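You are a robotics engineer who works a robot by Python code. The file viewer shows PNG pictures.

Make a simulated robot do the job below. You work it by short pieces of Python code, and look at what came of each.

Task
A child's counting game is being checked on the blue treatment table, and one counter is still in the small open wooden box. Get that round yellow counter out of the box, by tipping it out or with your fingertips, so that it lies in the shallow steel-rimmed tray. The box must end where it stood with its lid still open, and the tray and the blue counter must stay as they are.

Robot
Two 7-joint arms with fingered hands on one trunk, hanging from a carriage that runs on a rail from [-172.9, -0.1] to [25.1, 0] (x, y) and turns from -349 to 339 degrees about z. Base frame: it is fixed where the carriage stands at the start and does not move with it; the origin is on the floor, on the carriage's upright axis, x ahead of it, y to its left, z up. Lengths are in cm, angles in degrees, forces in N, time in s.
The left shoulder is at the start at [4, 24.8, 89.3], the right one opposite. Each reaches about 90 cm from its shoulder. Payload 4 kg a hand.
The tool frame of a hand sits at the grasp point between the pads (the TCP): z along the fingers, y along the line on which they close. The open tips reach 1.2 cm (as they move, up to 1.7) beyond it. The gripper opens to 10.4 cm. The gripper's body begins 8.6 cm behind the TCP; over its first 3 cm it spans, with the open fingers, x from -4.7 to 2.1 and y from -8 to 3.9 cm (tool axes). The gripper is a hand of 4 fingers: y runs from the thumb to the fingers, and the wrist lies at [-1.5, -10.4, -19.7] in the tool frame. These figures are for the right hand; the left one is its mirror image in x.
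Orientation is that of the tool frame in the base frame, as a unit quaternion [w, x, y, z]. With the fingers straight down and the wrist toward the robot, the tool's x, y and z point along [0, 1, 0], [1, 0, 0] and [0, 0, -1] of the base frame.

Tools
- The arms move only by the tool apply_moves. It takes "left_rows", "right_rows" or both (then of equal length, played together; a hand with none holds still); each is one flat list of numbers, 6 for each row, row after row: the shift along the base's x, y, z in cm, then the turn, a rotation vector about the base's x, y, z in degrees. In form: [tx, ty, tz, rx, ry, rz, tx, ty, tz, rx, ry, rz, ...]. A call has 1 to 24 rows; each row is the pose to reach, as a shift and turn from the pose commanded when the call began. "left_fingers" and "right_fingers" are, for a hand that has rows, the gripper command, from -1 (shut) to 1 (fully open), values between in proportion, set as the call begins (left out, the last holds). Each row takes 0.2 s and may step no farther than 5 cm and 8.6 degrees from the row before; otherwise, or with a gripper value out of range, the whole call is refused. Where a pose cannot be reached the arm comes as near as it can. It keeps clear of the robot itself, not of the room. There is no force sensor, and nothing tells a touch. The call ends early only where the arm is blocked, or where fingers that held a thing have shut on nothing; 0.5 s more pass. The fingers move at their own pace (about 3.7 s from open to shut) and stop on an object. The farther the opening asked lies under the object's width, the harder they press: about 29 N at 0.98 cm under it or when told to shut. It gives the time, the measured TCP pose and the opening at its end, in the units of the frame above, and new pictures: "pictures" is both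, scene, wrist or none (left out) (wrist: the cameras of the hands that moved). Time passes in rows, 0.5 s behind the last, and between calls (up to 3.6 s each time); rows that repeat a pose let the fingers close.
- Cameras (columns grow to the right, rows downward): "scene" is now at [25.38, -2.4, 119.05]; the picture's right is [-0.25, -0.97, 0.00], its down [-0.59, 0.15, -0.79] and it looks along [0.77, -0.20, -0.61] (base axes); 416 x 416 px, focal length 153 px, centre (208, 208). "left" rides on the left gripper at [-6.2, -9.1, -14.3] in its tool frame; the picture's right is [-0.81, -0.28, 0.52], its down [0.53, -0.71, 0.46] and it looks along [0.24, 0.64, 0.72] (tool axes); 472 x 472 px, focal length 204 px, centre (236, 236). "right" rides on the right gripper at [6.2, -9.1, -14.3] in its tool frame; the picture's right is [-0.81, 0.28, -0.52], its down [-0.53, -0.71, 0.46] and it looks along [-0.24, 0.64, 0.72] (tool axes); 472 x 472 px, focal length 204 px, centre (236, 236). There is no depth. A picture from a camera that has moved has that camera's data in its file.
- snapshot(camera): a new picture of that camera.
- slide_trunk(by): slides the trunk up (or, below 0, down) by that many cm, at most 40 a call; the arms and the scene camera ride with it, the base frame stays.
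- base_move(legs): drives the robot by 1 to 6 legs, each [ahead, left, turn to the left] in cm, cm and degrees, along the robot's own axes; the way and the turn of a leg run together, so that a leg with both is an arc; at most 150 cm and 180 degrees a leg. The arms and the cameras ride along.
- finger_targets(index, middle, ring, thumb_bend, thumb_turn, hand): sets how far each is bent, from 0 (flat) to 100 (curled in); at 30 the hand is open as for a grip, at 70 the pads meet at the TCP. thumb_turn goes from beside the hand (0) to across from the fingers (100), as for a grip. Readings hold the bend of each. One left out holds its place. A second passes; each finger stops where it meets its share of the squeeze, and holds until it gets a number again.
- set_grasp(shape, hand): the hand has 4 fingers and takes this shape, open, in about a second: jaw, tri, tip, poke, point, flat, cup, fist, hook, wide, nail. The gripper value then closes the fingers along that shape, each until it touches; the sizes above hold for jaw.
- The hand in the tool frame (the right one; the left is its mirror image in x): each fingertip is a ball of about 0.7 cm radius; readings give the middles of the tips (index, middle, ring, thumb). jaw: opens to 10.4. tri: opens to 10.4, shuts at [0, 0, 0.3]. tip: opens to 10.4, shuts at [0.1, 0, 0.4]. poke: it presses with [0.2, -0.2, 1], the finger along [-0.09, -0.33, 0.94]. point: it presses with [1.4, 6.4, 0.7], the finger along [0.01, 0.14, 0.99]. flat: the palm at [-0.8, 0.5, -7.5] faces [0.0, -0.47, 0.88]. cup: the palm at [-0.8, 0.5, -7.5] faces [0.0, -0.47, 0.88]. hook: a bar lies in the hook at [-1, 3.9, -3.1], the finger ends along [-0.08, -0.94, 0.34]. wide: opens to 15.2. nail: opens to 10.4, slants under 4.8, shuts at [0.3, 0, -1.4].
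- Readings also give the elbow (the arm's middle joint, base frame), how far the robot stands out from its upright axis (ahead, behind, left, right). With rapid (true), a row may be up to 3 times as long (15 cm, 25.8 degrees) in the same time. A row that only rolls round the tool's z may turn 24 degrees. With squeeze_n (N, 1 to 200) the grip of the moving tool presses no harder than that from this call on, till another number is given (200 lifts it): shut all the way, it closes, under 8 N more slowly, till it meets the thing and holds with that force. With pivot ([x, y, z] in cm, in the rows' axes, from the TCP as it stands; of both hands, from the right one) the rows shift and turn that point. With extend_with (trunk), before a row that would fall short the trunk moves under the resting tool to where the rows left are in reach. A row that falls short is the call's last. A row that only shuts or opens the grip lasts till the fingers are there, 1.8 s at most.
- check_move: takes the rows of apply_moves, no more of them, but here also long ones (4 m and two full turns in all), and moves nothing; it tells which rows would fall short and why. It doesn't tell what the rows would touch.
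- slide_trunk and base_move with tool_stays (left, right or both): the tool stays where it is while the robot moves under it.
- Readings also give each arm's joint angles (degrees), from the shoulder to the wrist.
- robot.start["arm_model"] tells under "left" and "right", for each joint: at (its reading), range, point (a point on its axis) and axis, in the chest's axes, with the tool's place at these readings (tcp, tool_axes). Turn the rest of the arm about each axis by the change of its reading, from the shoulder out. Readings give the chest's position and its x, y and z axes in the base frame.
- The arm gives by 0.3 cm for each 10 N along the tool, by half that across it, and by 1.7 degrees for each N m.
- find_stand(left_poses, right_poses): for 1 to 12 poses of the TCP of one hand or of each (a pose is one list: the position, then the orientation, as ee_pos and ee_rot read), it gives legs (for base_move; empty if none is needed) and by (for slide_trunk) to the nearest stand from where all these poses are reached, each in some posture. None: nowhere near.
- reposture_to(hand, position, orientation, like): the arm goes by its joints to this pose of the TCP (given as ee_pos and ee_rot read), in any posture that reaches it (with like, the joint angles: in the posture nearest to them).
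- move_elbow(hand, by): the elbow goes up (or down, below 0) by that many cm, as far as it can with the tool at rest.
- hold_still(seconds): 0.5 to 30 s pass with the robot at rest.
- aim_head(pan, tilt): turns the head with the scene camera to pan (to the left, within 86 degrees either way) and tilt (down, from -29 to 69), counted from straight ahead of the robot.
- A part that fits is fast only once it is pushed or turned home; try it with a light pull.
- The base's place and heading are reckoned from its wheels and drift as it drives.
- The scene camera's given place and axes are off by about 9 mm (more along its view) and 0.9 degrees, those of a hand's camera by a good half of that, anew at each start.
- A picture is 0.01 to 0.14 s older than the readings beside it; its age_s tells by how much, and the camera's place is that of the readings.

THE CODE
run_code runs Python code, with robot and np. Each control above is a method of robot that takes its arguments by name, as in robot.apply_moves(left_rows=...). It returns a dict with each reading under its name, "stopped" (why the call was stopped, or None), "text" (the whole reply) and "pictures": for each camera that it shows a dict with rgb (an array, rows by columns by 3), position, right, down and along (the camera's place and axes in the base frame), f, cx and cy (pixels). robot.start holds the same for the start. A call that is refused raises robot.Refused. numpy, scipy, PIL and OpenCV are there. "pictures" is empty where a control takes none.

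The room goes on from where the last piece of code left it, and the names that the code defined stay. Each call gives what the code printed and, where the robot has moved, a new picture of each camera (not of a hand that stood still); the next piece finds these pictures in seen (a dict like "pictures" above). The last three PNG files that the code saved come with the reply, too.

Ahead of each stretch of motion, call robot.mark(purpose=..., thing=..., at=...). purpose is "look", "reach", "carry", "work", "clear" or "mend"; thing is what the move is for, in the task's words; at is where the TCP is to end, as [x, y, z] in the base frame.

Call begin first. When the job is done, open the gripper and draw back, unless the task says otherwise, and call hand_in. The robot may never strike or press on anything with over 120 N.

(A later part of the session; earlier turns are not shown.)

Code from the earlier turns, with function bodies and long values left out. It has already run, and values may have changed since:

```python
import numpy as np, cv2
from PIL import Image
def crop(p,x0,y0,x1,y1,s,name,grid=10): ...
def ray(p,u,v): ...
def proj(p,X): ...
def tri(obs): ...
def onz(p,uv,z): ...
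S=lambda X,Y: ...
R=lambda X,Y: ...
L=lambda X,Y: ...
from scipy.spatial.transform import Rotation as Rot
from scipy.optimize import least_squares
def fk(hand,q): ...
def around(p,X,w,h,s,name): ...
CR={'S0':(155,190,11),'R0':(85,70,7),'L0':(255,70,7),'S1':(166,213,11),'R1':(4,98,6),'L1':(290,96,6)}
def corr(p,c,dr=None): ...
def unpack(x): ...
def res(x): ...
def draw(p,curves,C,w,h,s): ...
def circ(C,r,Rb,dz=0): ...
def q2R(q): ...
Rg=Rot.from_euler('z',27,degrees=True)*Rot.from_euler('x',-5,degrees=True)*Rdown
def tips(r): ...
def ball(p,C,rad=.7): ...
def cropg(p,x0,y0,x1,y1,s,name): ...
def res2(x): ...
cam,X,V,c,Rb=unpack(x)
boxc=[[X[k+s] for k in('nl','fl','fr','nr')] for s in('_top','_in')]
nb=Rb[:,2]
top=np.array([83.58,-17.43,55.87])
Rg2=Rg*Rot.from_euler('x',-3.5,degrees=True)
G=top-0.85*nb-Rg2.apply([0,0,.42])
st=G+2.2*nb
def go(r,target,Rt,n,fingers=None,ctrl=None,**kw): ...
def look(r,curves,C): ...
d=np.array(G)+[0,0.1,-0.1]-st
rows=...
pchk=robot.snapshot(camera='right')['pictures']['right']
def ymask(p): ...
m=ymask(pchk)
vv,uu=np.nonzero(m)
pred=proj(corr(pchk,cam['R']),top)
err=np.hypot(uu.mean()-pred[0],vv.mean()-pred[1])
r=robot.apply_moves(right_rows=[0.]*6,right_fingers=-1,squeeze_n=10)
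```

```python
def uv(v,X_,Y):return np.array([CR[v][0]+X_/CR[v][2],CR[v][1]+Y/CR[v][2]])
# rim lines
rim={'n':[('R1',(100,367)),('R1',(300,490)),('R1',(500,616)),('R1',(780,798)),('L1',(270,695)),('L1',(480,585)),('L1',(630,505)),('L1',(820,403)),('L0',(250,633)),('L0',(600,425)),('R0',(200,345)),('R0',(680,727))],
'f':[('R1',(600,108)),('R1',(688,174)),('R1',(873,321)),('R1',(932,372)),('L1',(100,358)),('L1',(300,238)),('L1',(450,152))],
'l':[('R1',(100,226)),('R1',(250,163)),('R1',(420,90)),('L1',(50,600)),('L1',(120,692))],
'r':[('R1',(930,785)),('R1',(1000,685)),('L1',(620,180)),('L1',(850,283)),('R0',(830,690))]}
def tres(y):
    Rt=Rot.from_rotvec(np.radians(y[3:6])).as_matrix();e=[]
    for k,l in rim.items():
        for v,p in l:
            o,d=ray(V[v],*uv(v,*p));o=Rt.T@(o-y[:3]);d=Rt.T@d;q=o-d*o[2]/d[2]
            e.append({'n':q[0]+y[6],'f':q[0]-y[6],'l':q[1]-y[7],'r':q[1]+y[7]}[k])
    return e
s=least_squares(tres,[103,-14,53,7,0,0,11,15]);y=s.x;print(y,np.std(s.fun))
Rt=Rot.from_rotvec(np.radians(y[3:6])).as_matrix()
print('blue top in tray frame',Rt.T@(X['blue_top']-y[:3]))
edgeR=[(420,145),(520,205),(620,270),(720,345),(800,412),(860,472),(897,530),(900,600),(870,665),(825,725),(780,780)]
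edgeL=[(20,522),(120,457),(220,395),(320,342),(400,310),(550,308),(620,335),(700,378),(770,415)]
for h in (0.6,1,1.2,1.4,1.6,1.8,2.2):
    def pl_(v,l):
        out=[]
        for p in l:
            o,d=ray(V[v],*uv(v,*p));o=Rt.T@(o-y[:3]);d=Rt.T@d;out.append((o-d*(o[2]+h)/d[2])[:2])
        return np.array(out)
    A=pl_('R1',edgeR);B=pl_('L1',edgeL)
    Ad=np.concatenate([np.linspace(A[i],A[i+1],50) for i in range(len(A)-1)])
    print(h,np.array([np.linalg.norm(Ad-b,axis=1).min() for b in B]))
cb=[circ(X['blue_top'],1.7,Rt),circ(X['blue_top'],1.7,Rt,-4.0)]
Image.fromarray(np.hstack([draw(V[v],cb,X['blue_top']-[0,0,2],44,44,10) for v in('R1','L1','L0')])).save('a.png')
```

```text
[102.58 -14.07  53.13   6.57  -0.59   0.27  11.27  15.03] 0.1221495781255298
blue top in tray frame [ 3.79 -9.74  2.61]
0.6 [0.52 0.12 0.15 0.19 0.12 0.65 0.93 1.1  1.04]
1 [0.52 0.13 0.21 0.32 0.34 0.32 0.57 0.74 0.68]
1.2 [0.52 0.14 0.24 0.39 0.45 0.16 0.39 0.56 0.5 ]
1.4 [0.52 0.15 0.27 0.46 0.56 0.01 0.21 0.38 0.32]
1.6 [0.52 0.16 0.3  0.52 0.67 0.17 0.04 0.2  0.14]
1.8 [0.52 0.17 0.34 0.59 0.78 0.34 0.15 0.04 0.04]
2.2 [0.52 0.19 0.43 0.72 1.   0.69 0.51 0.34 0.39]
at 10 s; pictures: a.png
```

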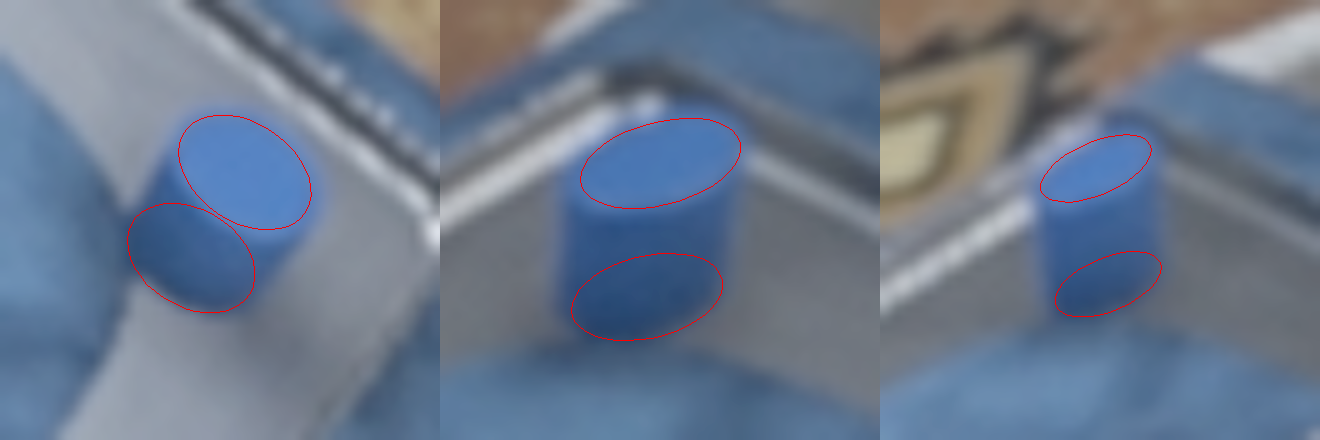

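```python
Gr=np.array(r['right_ee_pos'])
place=Gr+Rb@np.array([17.0,4.0,-0.5]);print(place)
robot.mark(purpose="carry",thing="round yellow counter",at=[float(v) for v in place])
r=go(r,Gr+[0,0.4,5.5],None,6)
print(r['stopped'],r['right_ee_pos'],r['right_ee_rot'],r['right_grip_width'],r['right_fingertips'])
top_h=top+[0.05,-0.15,0]-Gr
tp=np.array(r['right_ee_pos'])+top_h
P6=look(r,boxc+[circ(tp,2.0,Rb),circ(tp,2.0,Rb,-3.8)],tp-[0,0,2]);r6=r
```

```text
[100.56 -13.06  55.47]
None [83.48, -16.88, 60.83] [0.054, 0.519, 0.853, 0.003] 3.39 [[0.03, 2.35, 0.35], [-0.79, -0.28, -5.85], [-2.47, -0.52, -6.62], [0.02, -2.52, 0.27]]
at 11 s; pictures: scene, right, a.png, b.png
```

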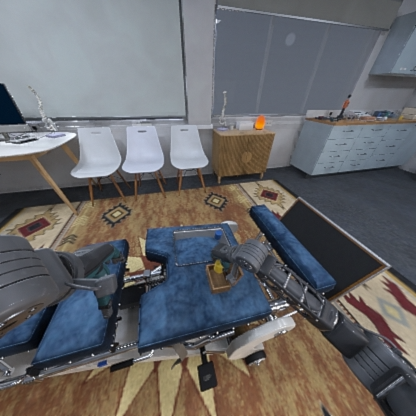

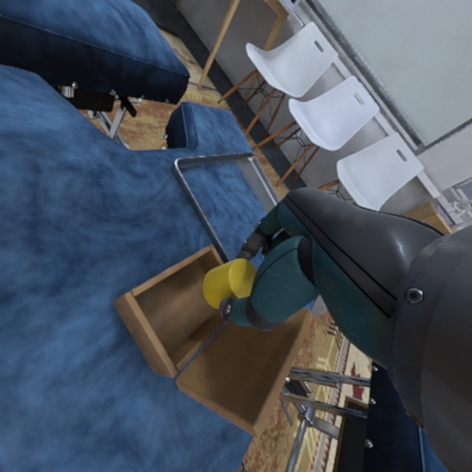

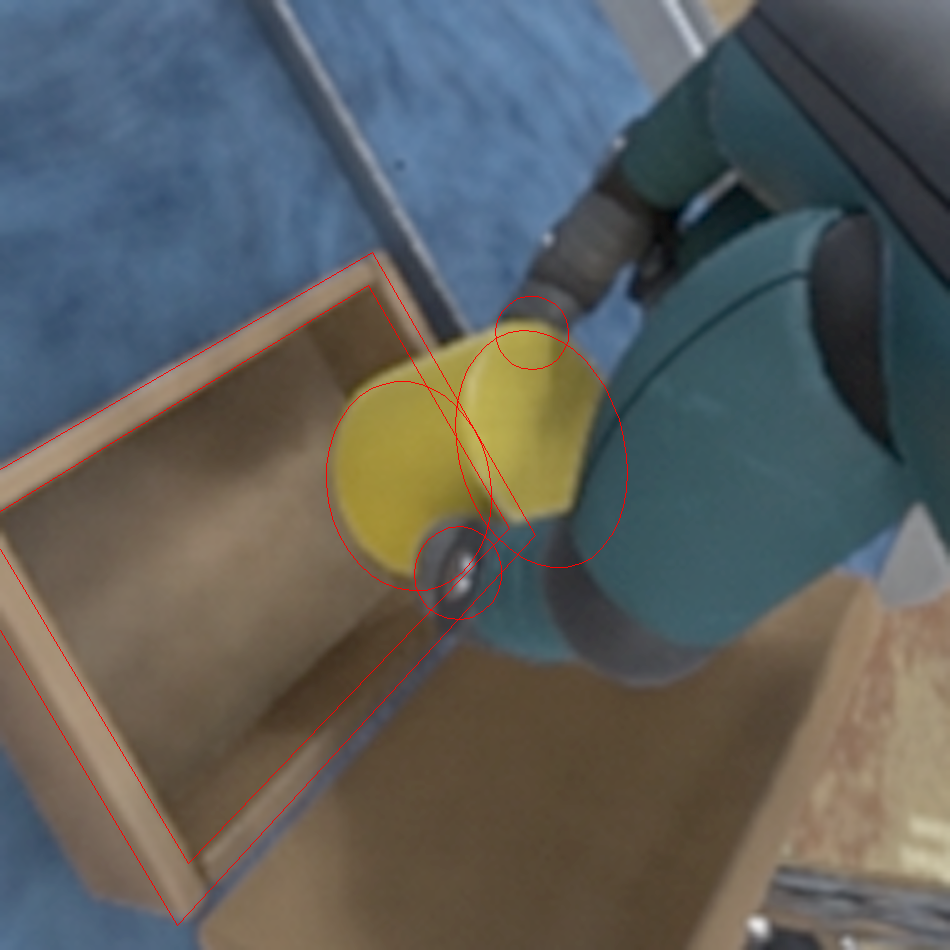

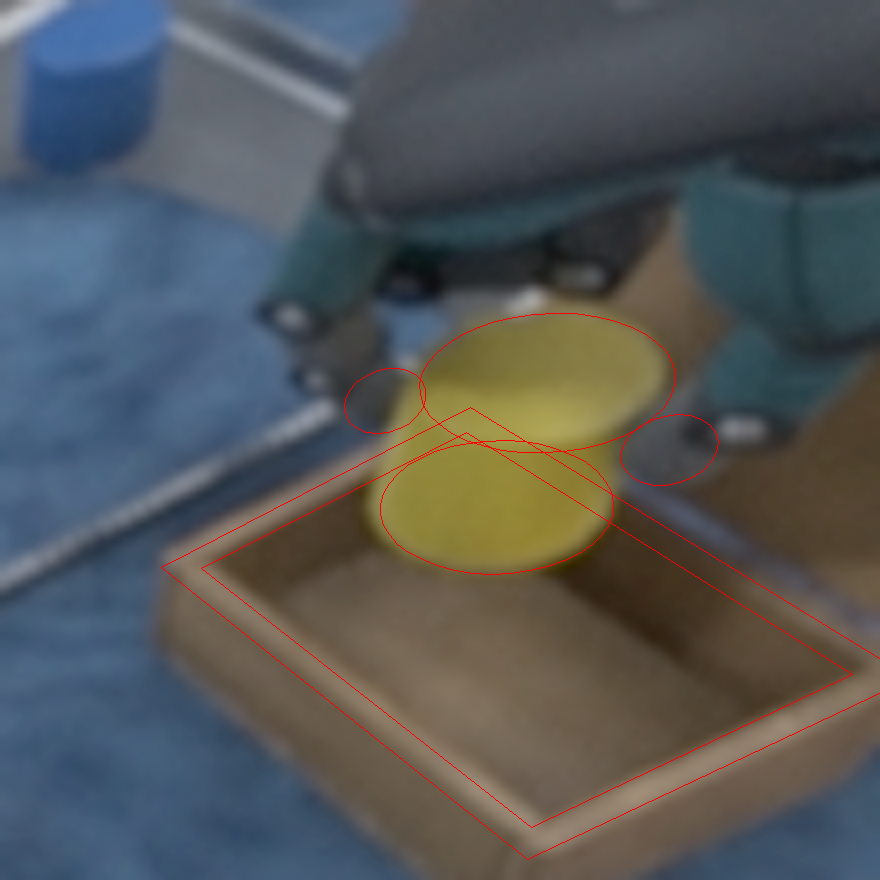

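```python
cur=np.array(r['right_ee_pos']);ct=np.array([100.5,-13.5,62.5]);rows=[];n=14
for i in range(1,n+1):
    t=i/n;s=3*t*t-2*t**3
    rows+=list((1-s)**2*cur+2*s*(1-s)*ct+s*s*place-cur)+[0,0,0]
rows=[float(v) for v in rows]
ck=robot.check_move(right_rows=rows);print(ck['text'])
assert 'every row is in reach' in ck['text']
r=robot.apply_moves(right_rows=rows)
print(r['text'])
tp=np.array(r['right_ee_pos'])+top_h
trayc=[[y[:3]+Rt@[a*y[6],b*y[7],0] for a,b in((-1,1),(1,1),(1,-1),(-1,-1))]]
P7=look(r,boxc+trayc+[circ(tp,2.0,Rb),circ(tp,2.0,Rb,-3.8)],tp-[0,0,2]);r7=r
Image.fromarray(np.hstack([cv2.resize(np.ascontiguousarray(P['right']['rgb'][225:335,190:280]),None,fx=7,fy=7,interpolation=cv2.INTER_CUBIC) for P in(P6,P7)])).save('c.png')
```

```text
every row is in reach
right fingertips at the last pose, as now bent (base frame): [[102.7, -11.9, 55.2], [100.2, -13.6, 61.3], [100.7, -15.1, 62.2], [98.4, -14.1, 55.0]]
time: 14.6
left_ee_pos: [71.76, 12.77, 83.62]
left_ee_rot: [0.0, 0.708, 0.707, -0.001]
left_grip_width: 10.39
left_shape: jaw
left_bend: [30.0, 30.0, 30.0, 30.0, 97.0]
left_fingertips: [[-0.65, 5.84, 0.25], [1.11, 5.87, 0.31], [2.79, 5.9, 0.01], [0.04, -5.92, 0.07]]
left_joint angles: [70.2, 34.7, -44.1, 122.9, 53.0, -115.2, 60.7]
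left_elbow: [54.78, 41.78, 81.82]
right_ee_pos: [100.68, -13.02, 55.59]
right_ee_rot: [0.055, 0.519, 0.853, 0.003]
right_grip_width: 3.39
right_shape: tip
right_bend: [57.0, 100.0, 100.0, 57.0, 100.0]
right_fingertips: [[0.03, 2.35, 0.35], [-0.86, -0.22, -5.95], [-2.45, -0.34, -6.54], [0.02, -2.52, 0.27]]
right_joint angles: [58.3, 10.2, -40.5, 47.2, 39.4, -53.6, -8.9]
right_elbow: [56.49, -28.35, 74.19]
right joints allow a turn about the tool's z of: [70.0, -20.0]
trunk travel left (down, up): [-9.5, 66.8]
robot x, y, heading: [23.6, -0.23, 0.1]
stands out: [81.2, 9.4, 49.4, 36.6]
chest position: [23.81, -0.03, 89.33]
chest axes: [[1.0, -0.0001, 0.0002], [0.0001, 1.0, -0.0002], [-0.0002, 0.0002, 1.0]]
head pan, tilt: [-14.3, 37.4]
at 15 s; pictures: scene, right, a.png, b.png, c.png
```

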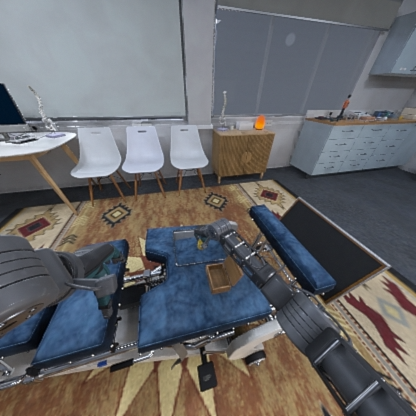

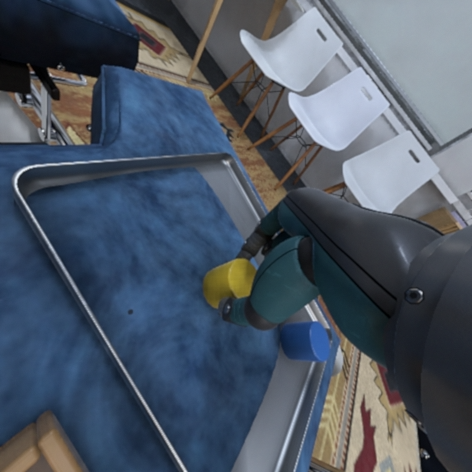

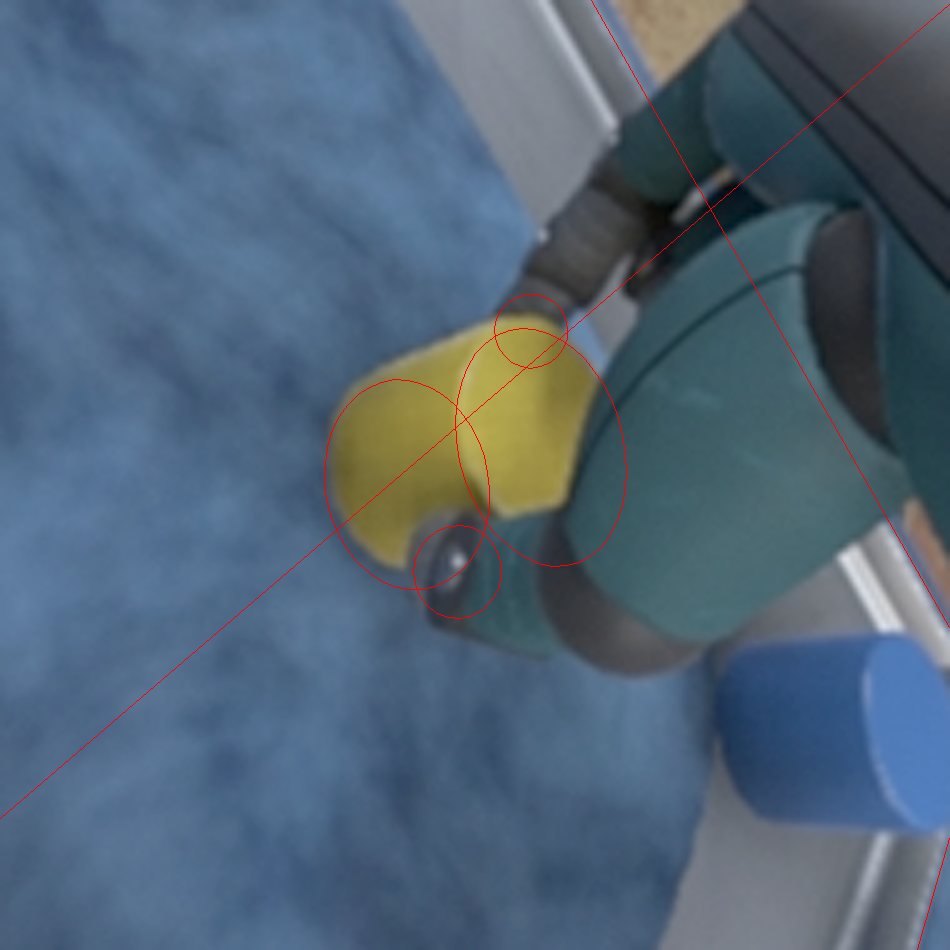

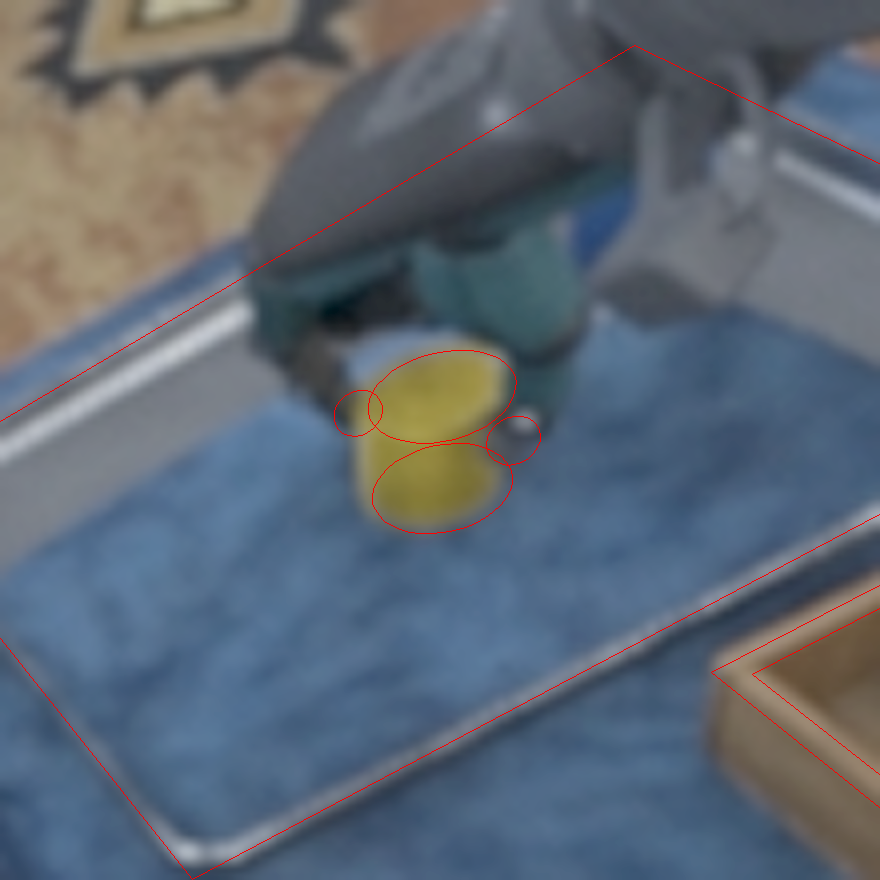

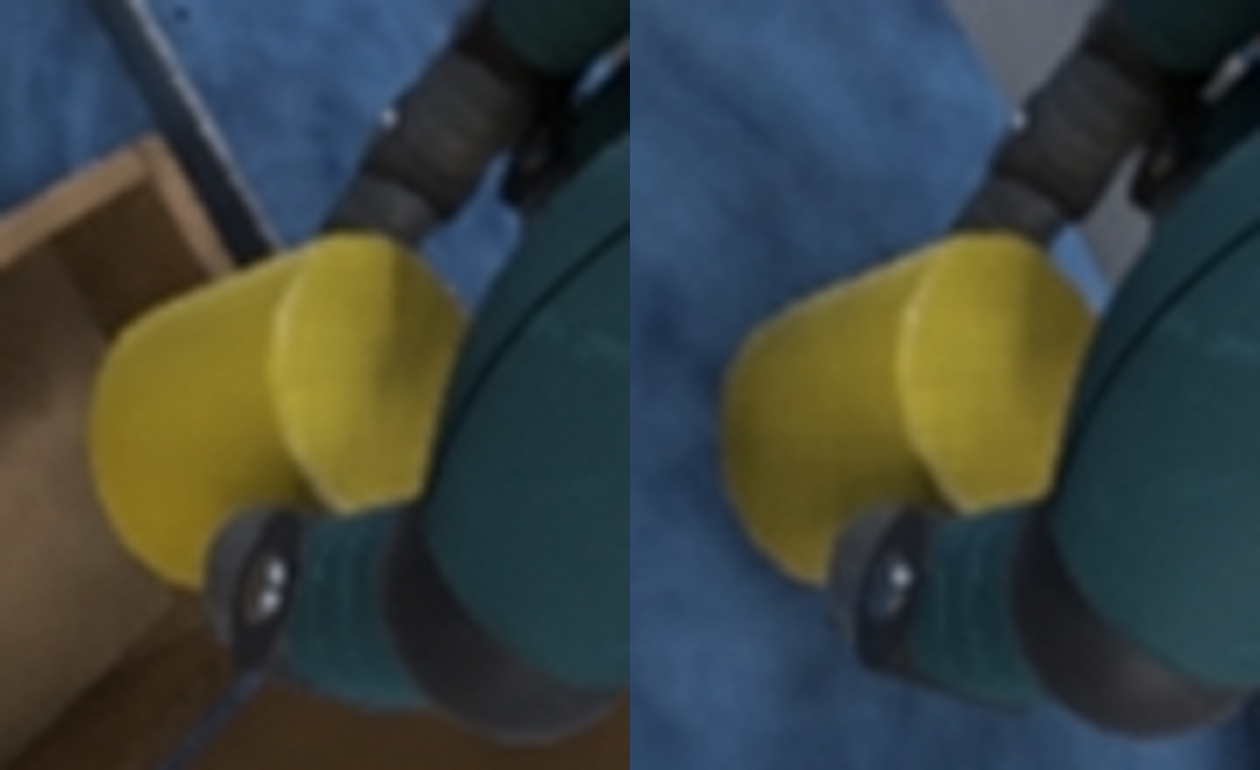

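```python
p7=corr(P7['right'],cam['R'])
cb=[circ(X['blue_top'],1.97,Rt),circ(X['blue_top'],1.97,Rt,-3.8)]
Image.fromarray(draw(p7,cb,X['blue_top']-[0,0,2],80,70,12)).save('a.png')
crop(P7['right'],270,305,350,375,12,'b.png')
print('yellow top in tray frame',Rt.T@(tp-y[:3]),'blue',Rt.T@(X['blue_top']-y[:3]))
B,e=tri([(p7,np.array([320.,341.5])),(V['L1'],uv('L1',506,191)),(V['R1'],uv('R1',971,507))]);print(B,e,Rt.T@(B-y[:3]))
```

```text
yellow top in tray frame [-1.81  0.93  2.94] blue [ 3.79 -9.74  2.61]
[106.32 -23.94  54.69] [[0.3, -0.2], [0.4, 0.6], [0.3, -0.5]] [ 3.71 -9.65  2.64]
at 15 s; pictures: a.png, b.png
```

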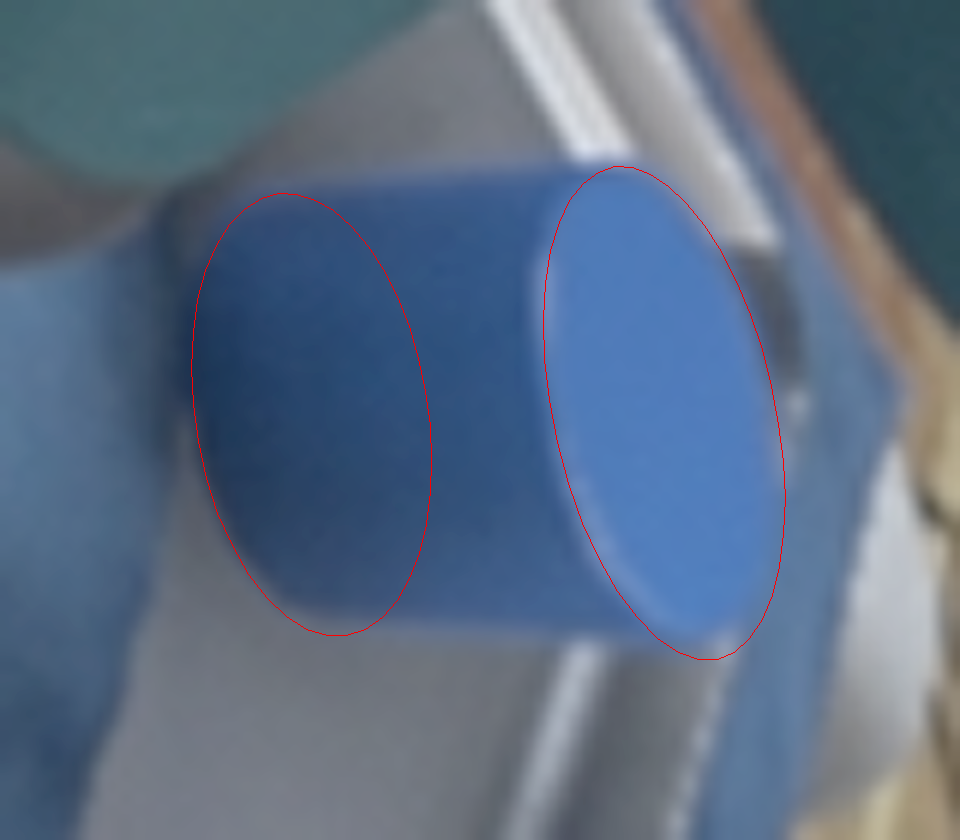

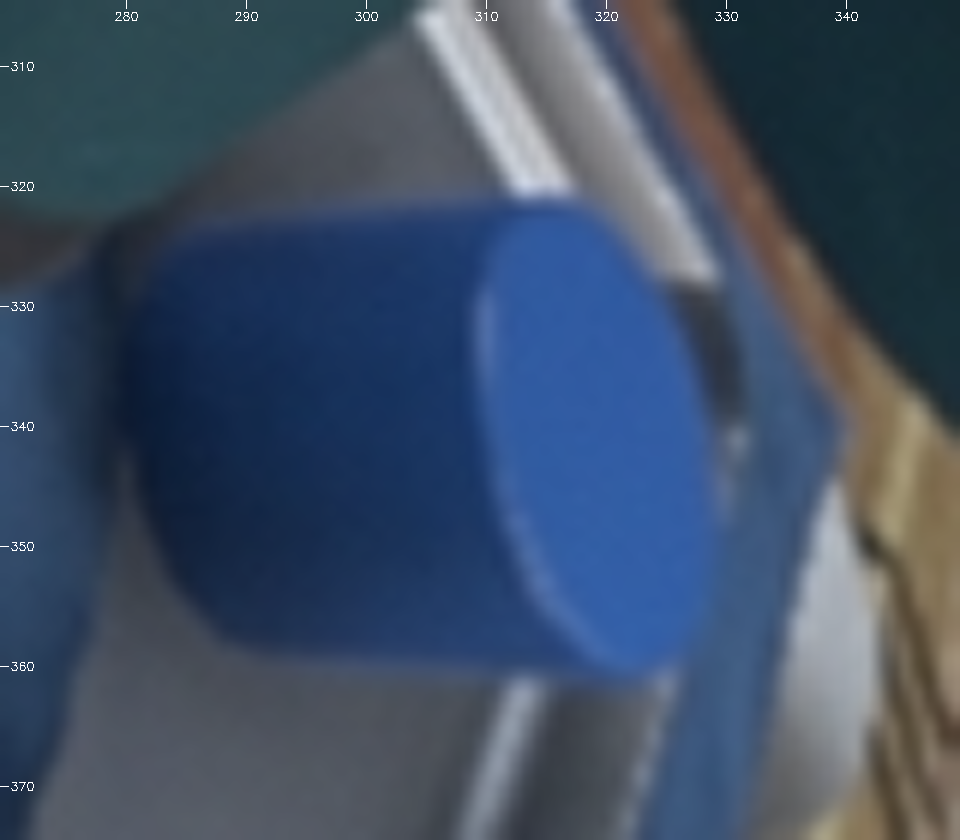

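```python
r=robot.apply_moves(right_rows=[0,0.03,-0.35,0,0,0])
print(r['stopped'],r['right_ee_pos'],r['right_grip_width'])
tp=np.array(r['right_ee_pos'])+top_h
end=[90.,-14.,76.]
robot.mark(purpose="clear",thing="round yellow counter",at=end)
r=robot.apply_moves(right_rows=[0.]*6,right_fingers=0.25)
print(r['stopped'],r['right_ee_pos'],r['right_grip_width'])
assert r['right_grip_width']>5.2
r=go(r,end,None,10,fingers=1,ctrl=[100.5,-13.3,70])
print(r['text'])
P8={c_:robot.snapshot(camera=c_)['pictures'][c_] for c_ in ('scene','right','left')}
allc=boxc+trayc+[circ(tp,2.0,Rb),circ(X['blue_top'],1.97,Rt),[X['lid_n'],X['lid_f']]]
Image.fromarray(draw(corr(P8['right'],cam['R']),allc,[93,-15,54],220,240,4)).save('a.png')
Image.fromarray(draw(corr(P8['left'],cam['L']),allc,[93,-15,54],200,170,5)).save('b.png')
Image.fromarray(draw(corr(P8['scene'],cam['S']),allc,[93,-15,54],100,100,8)).save('c.png')
```

```text
None [100.72, -13.0, 55.54] 3.39
None [100.6, -13.01, 55.03] 6.67
time: 18.9
left_ee_pos: [71.73, 12.81, 83.61]
left_ee_rot: [0.0, 0.708, 0.707, -0.001]
left_grip_width: 10.39
left_shape: jaw
left_bend: [30.0, 30.0, 30.0, 30.0, 97.0]
left_fingertips: [[-0.65, 5.84, 0.25], [1.11, 5.87, 0.31], [2.79, 5.9, 0.01], [0.04, -5.92, 0.07]]
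left_joint angles: [70.1, 34.7, -44.1, 122.9, 53.0, -115.1, 60.7]
left_elbow: [54.78, 41.78, 81.82]
right_ee_pos: [89.88, -14.0, 76.03]
right_ee_rot: [0.054, 0.519, 0.853, 0.003]
right_grip_width: 9.19
right_shape: tip
right_bend: [31.0, 93.0, 95.0, 34.0, 97.0]
right_fingertips: [[0.05, 5.97, 0.12], [-0.92, -0.33, -4.7], [-2.51, -0.66, -5.5], [0.01, -6.03, 0.16]]
right_joint angles: [59.9, 24.2, -35.7, 89.7, 43.0, -86.4, 7.8]
right_elbow: [55.39, -36.54, 76.27]
right joints allow a turn about the tool's z of: [70.0, -90.0]
trunk travel left (down, up): [-9.5, 66.8]
robot x, y, heading: [23.6, -0.23, 0.1]
stands out: [72.4, 9.4, 49.5, 44.5]
chest position: [23.78, 0.0, 89.35]
chest axes: [[1.0, 0.0, 0.0], [0.0, 1.0, 0.0], [0.0, 0.0, 1.0]]
head pan, tilt: [-14.3, 37.4]
at 19 s; pictures: scene, right, a.png, b.png, c.png
```

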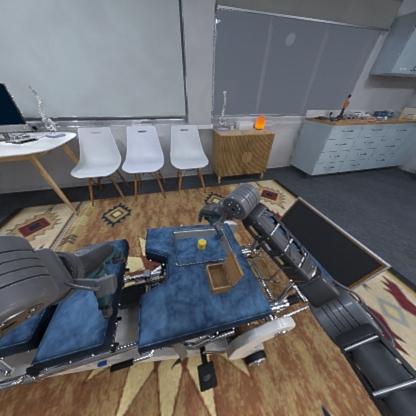

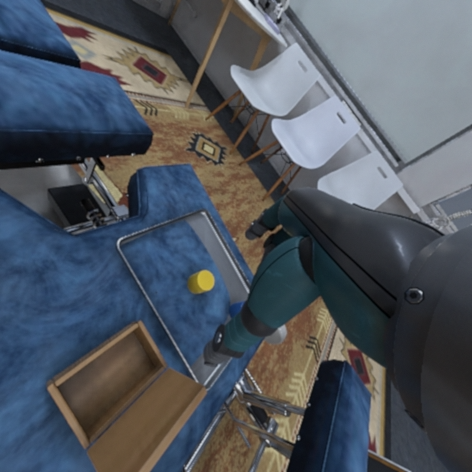

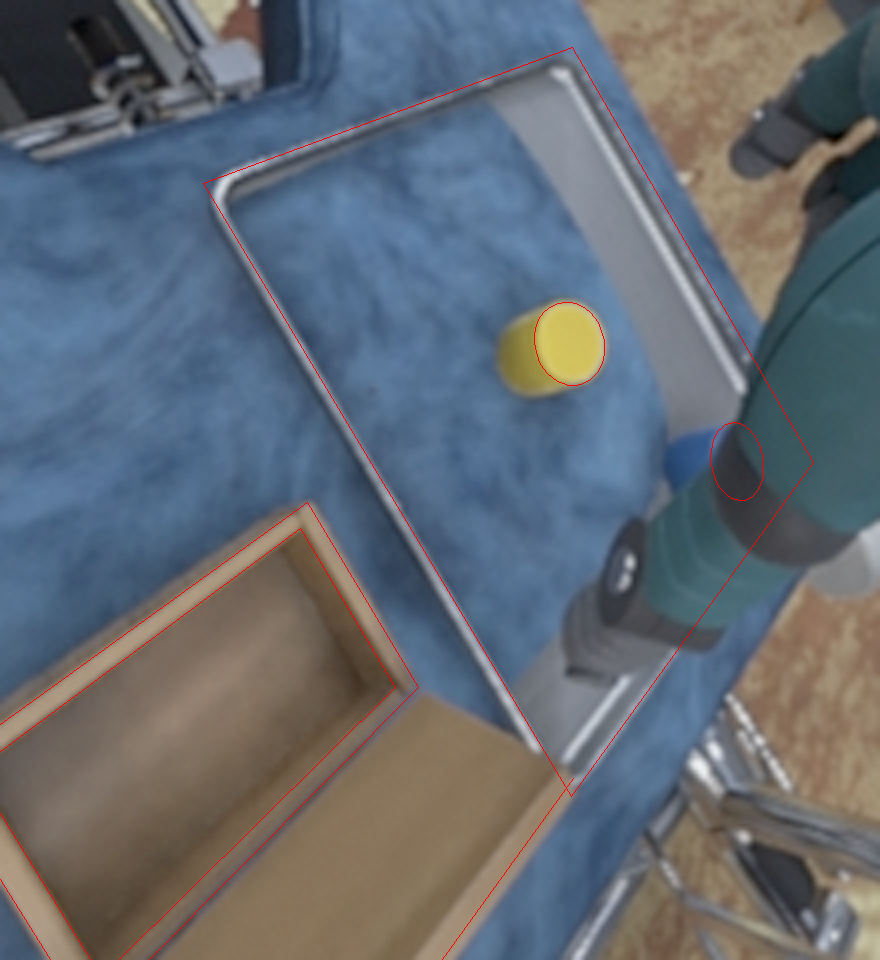

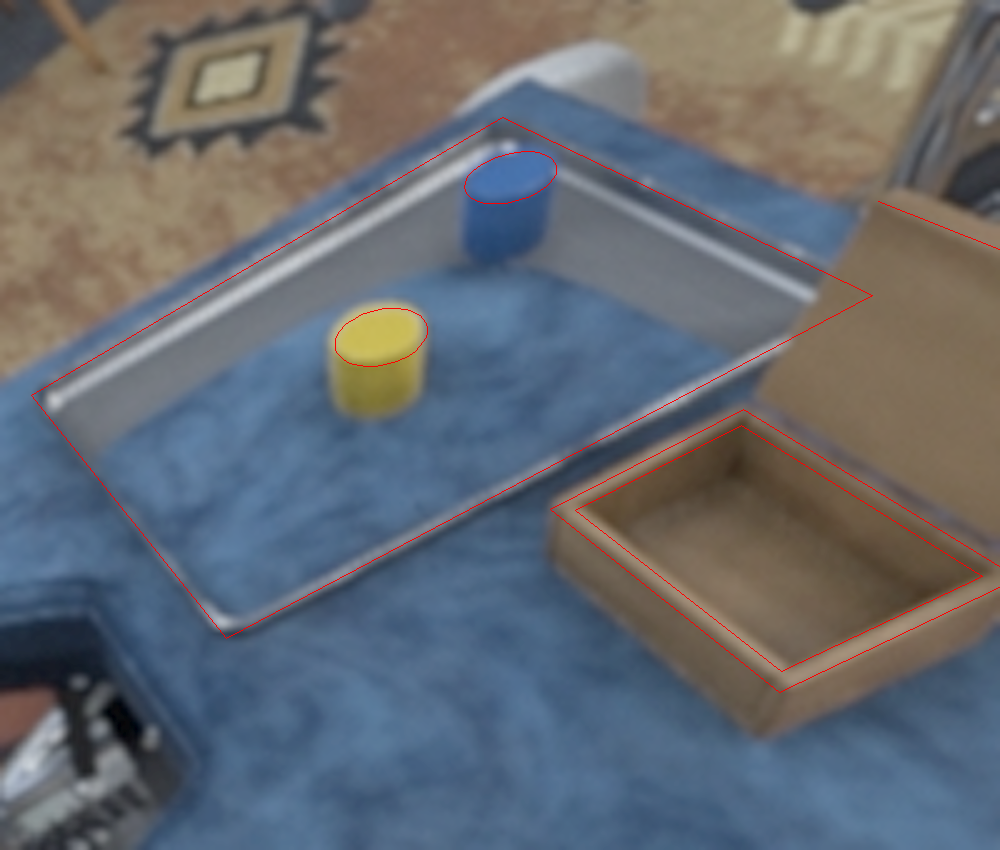

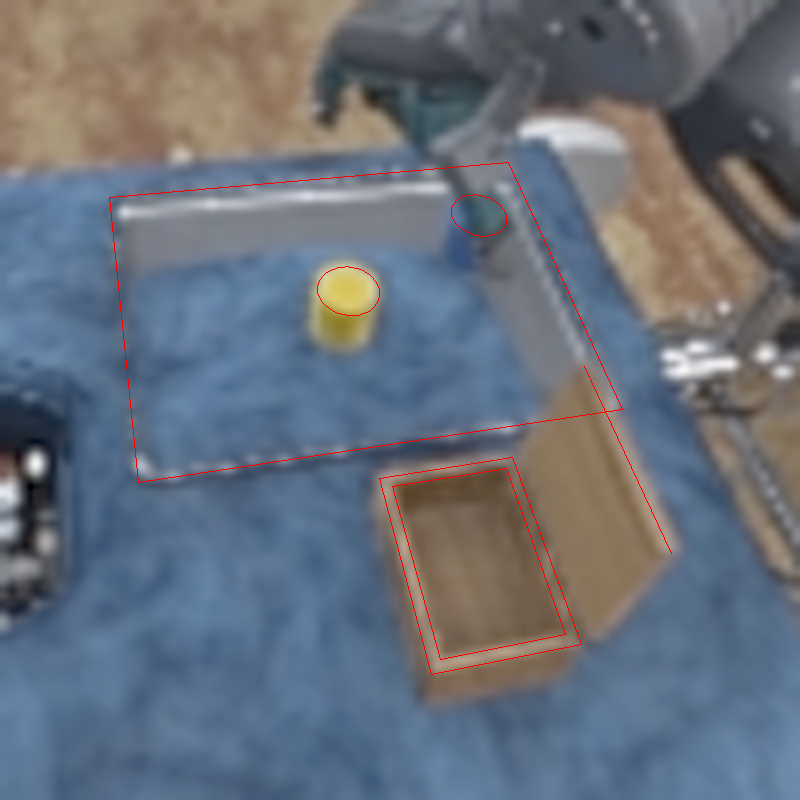

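Request:
hand_in()

```text
Handed in.
```

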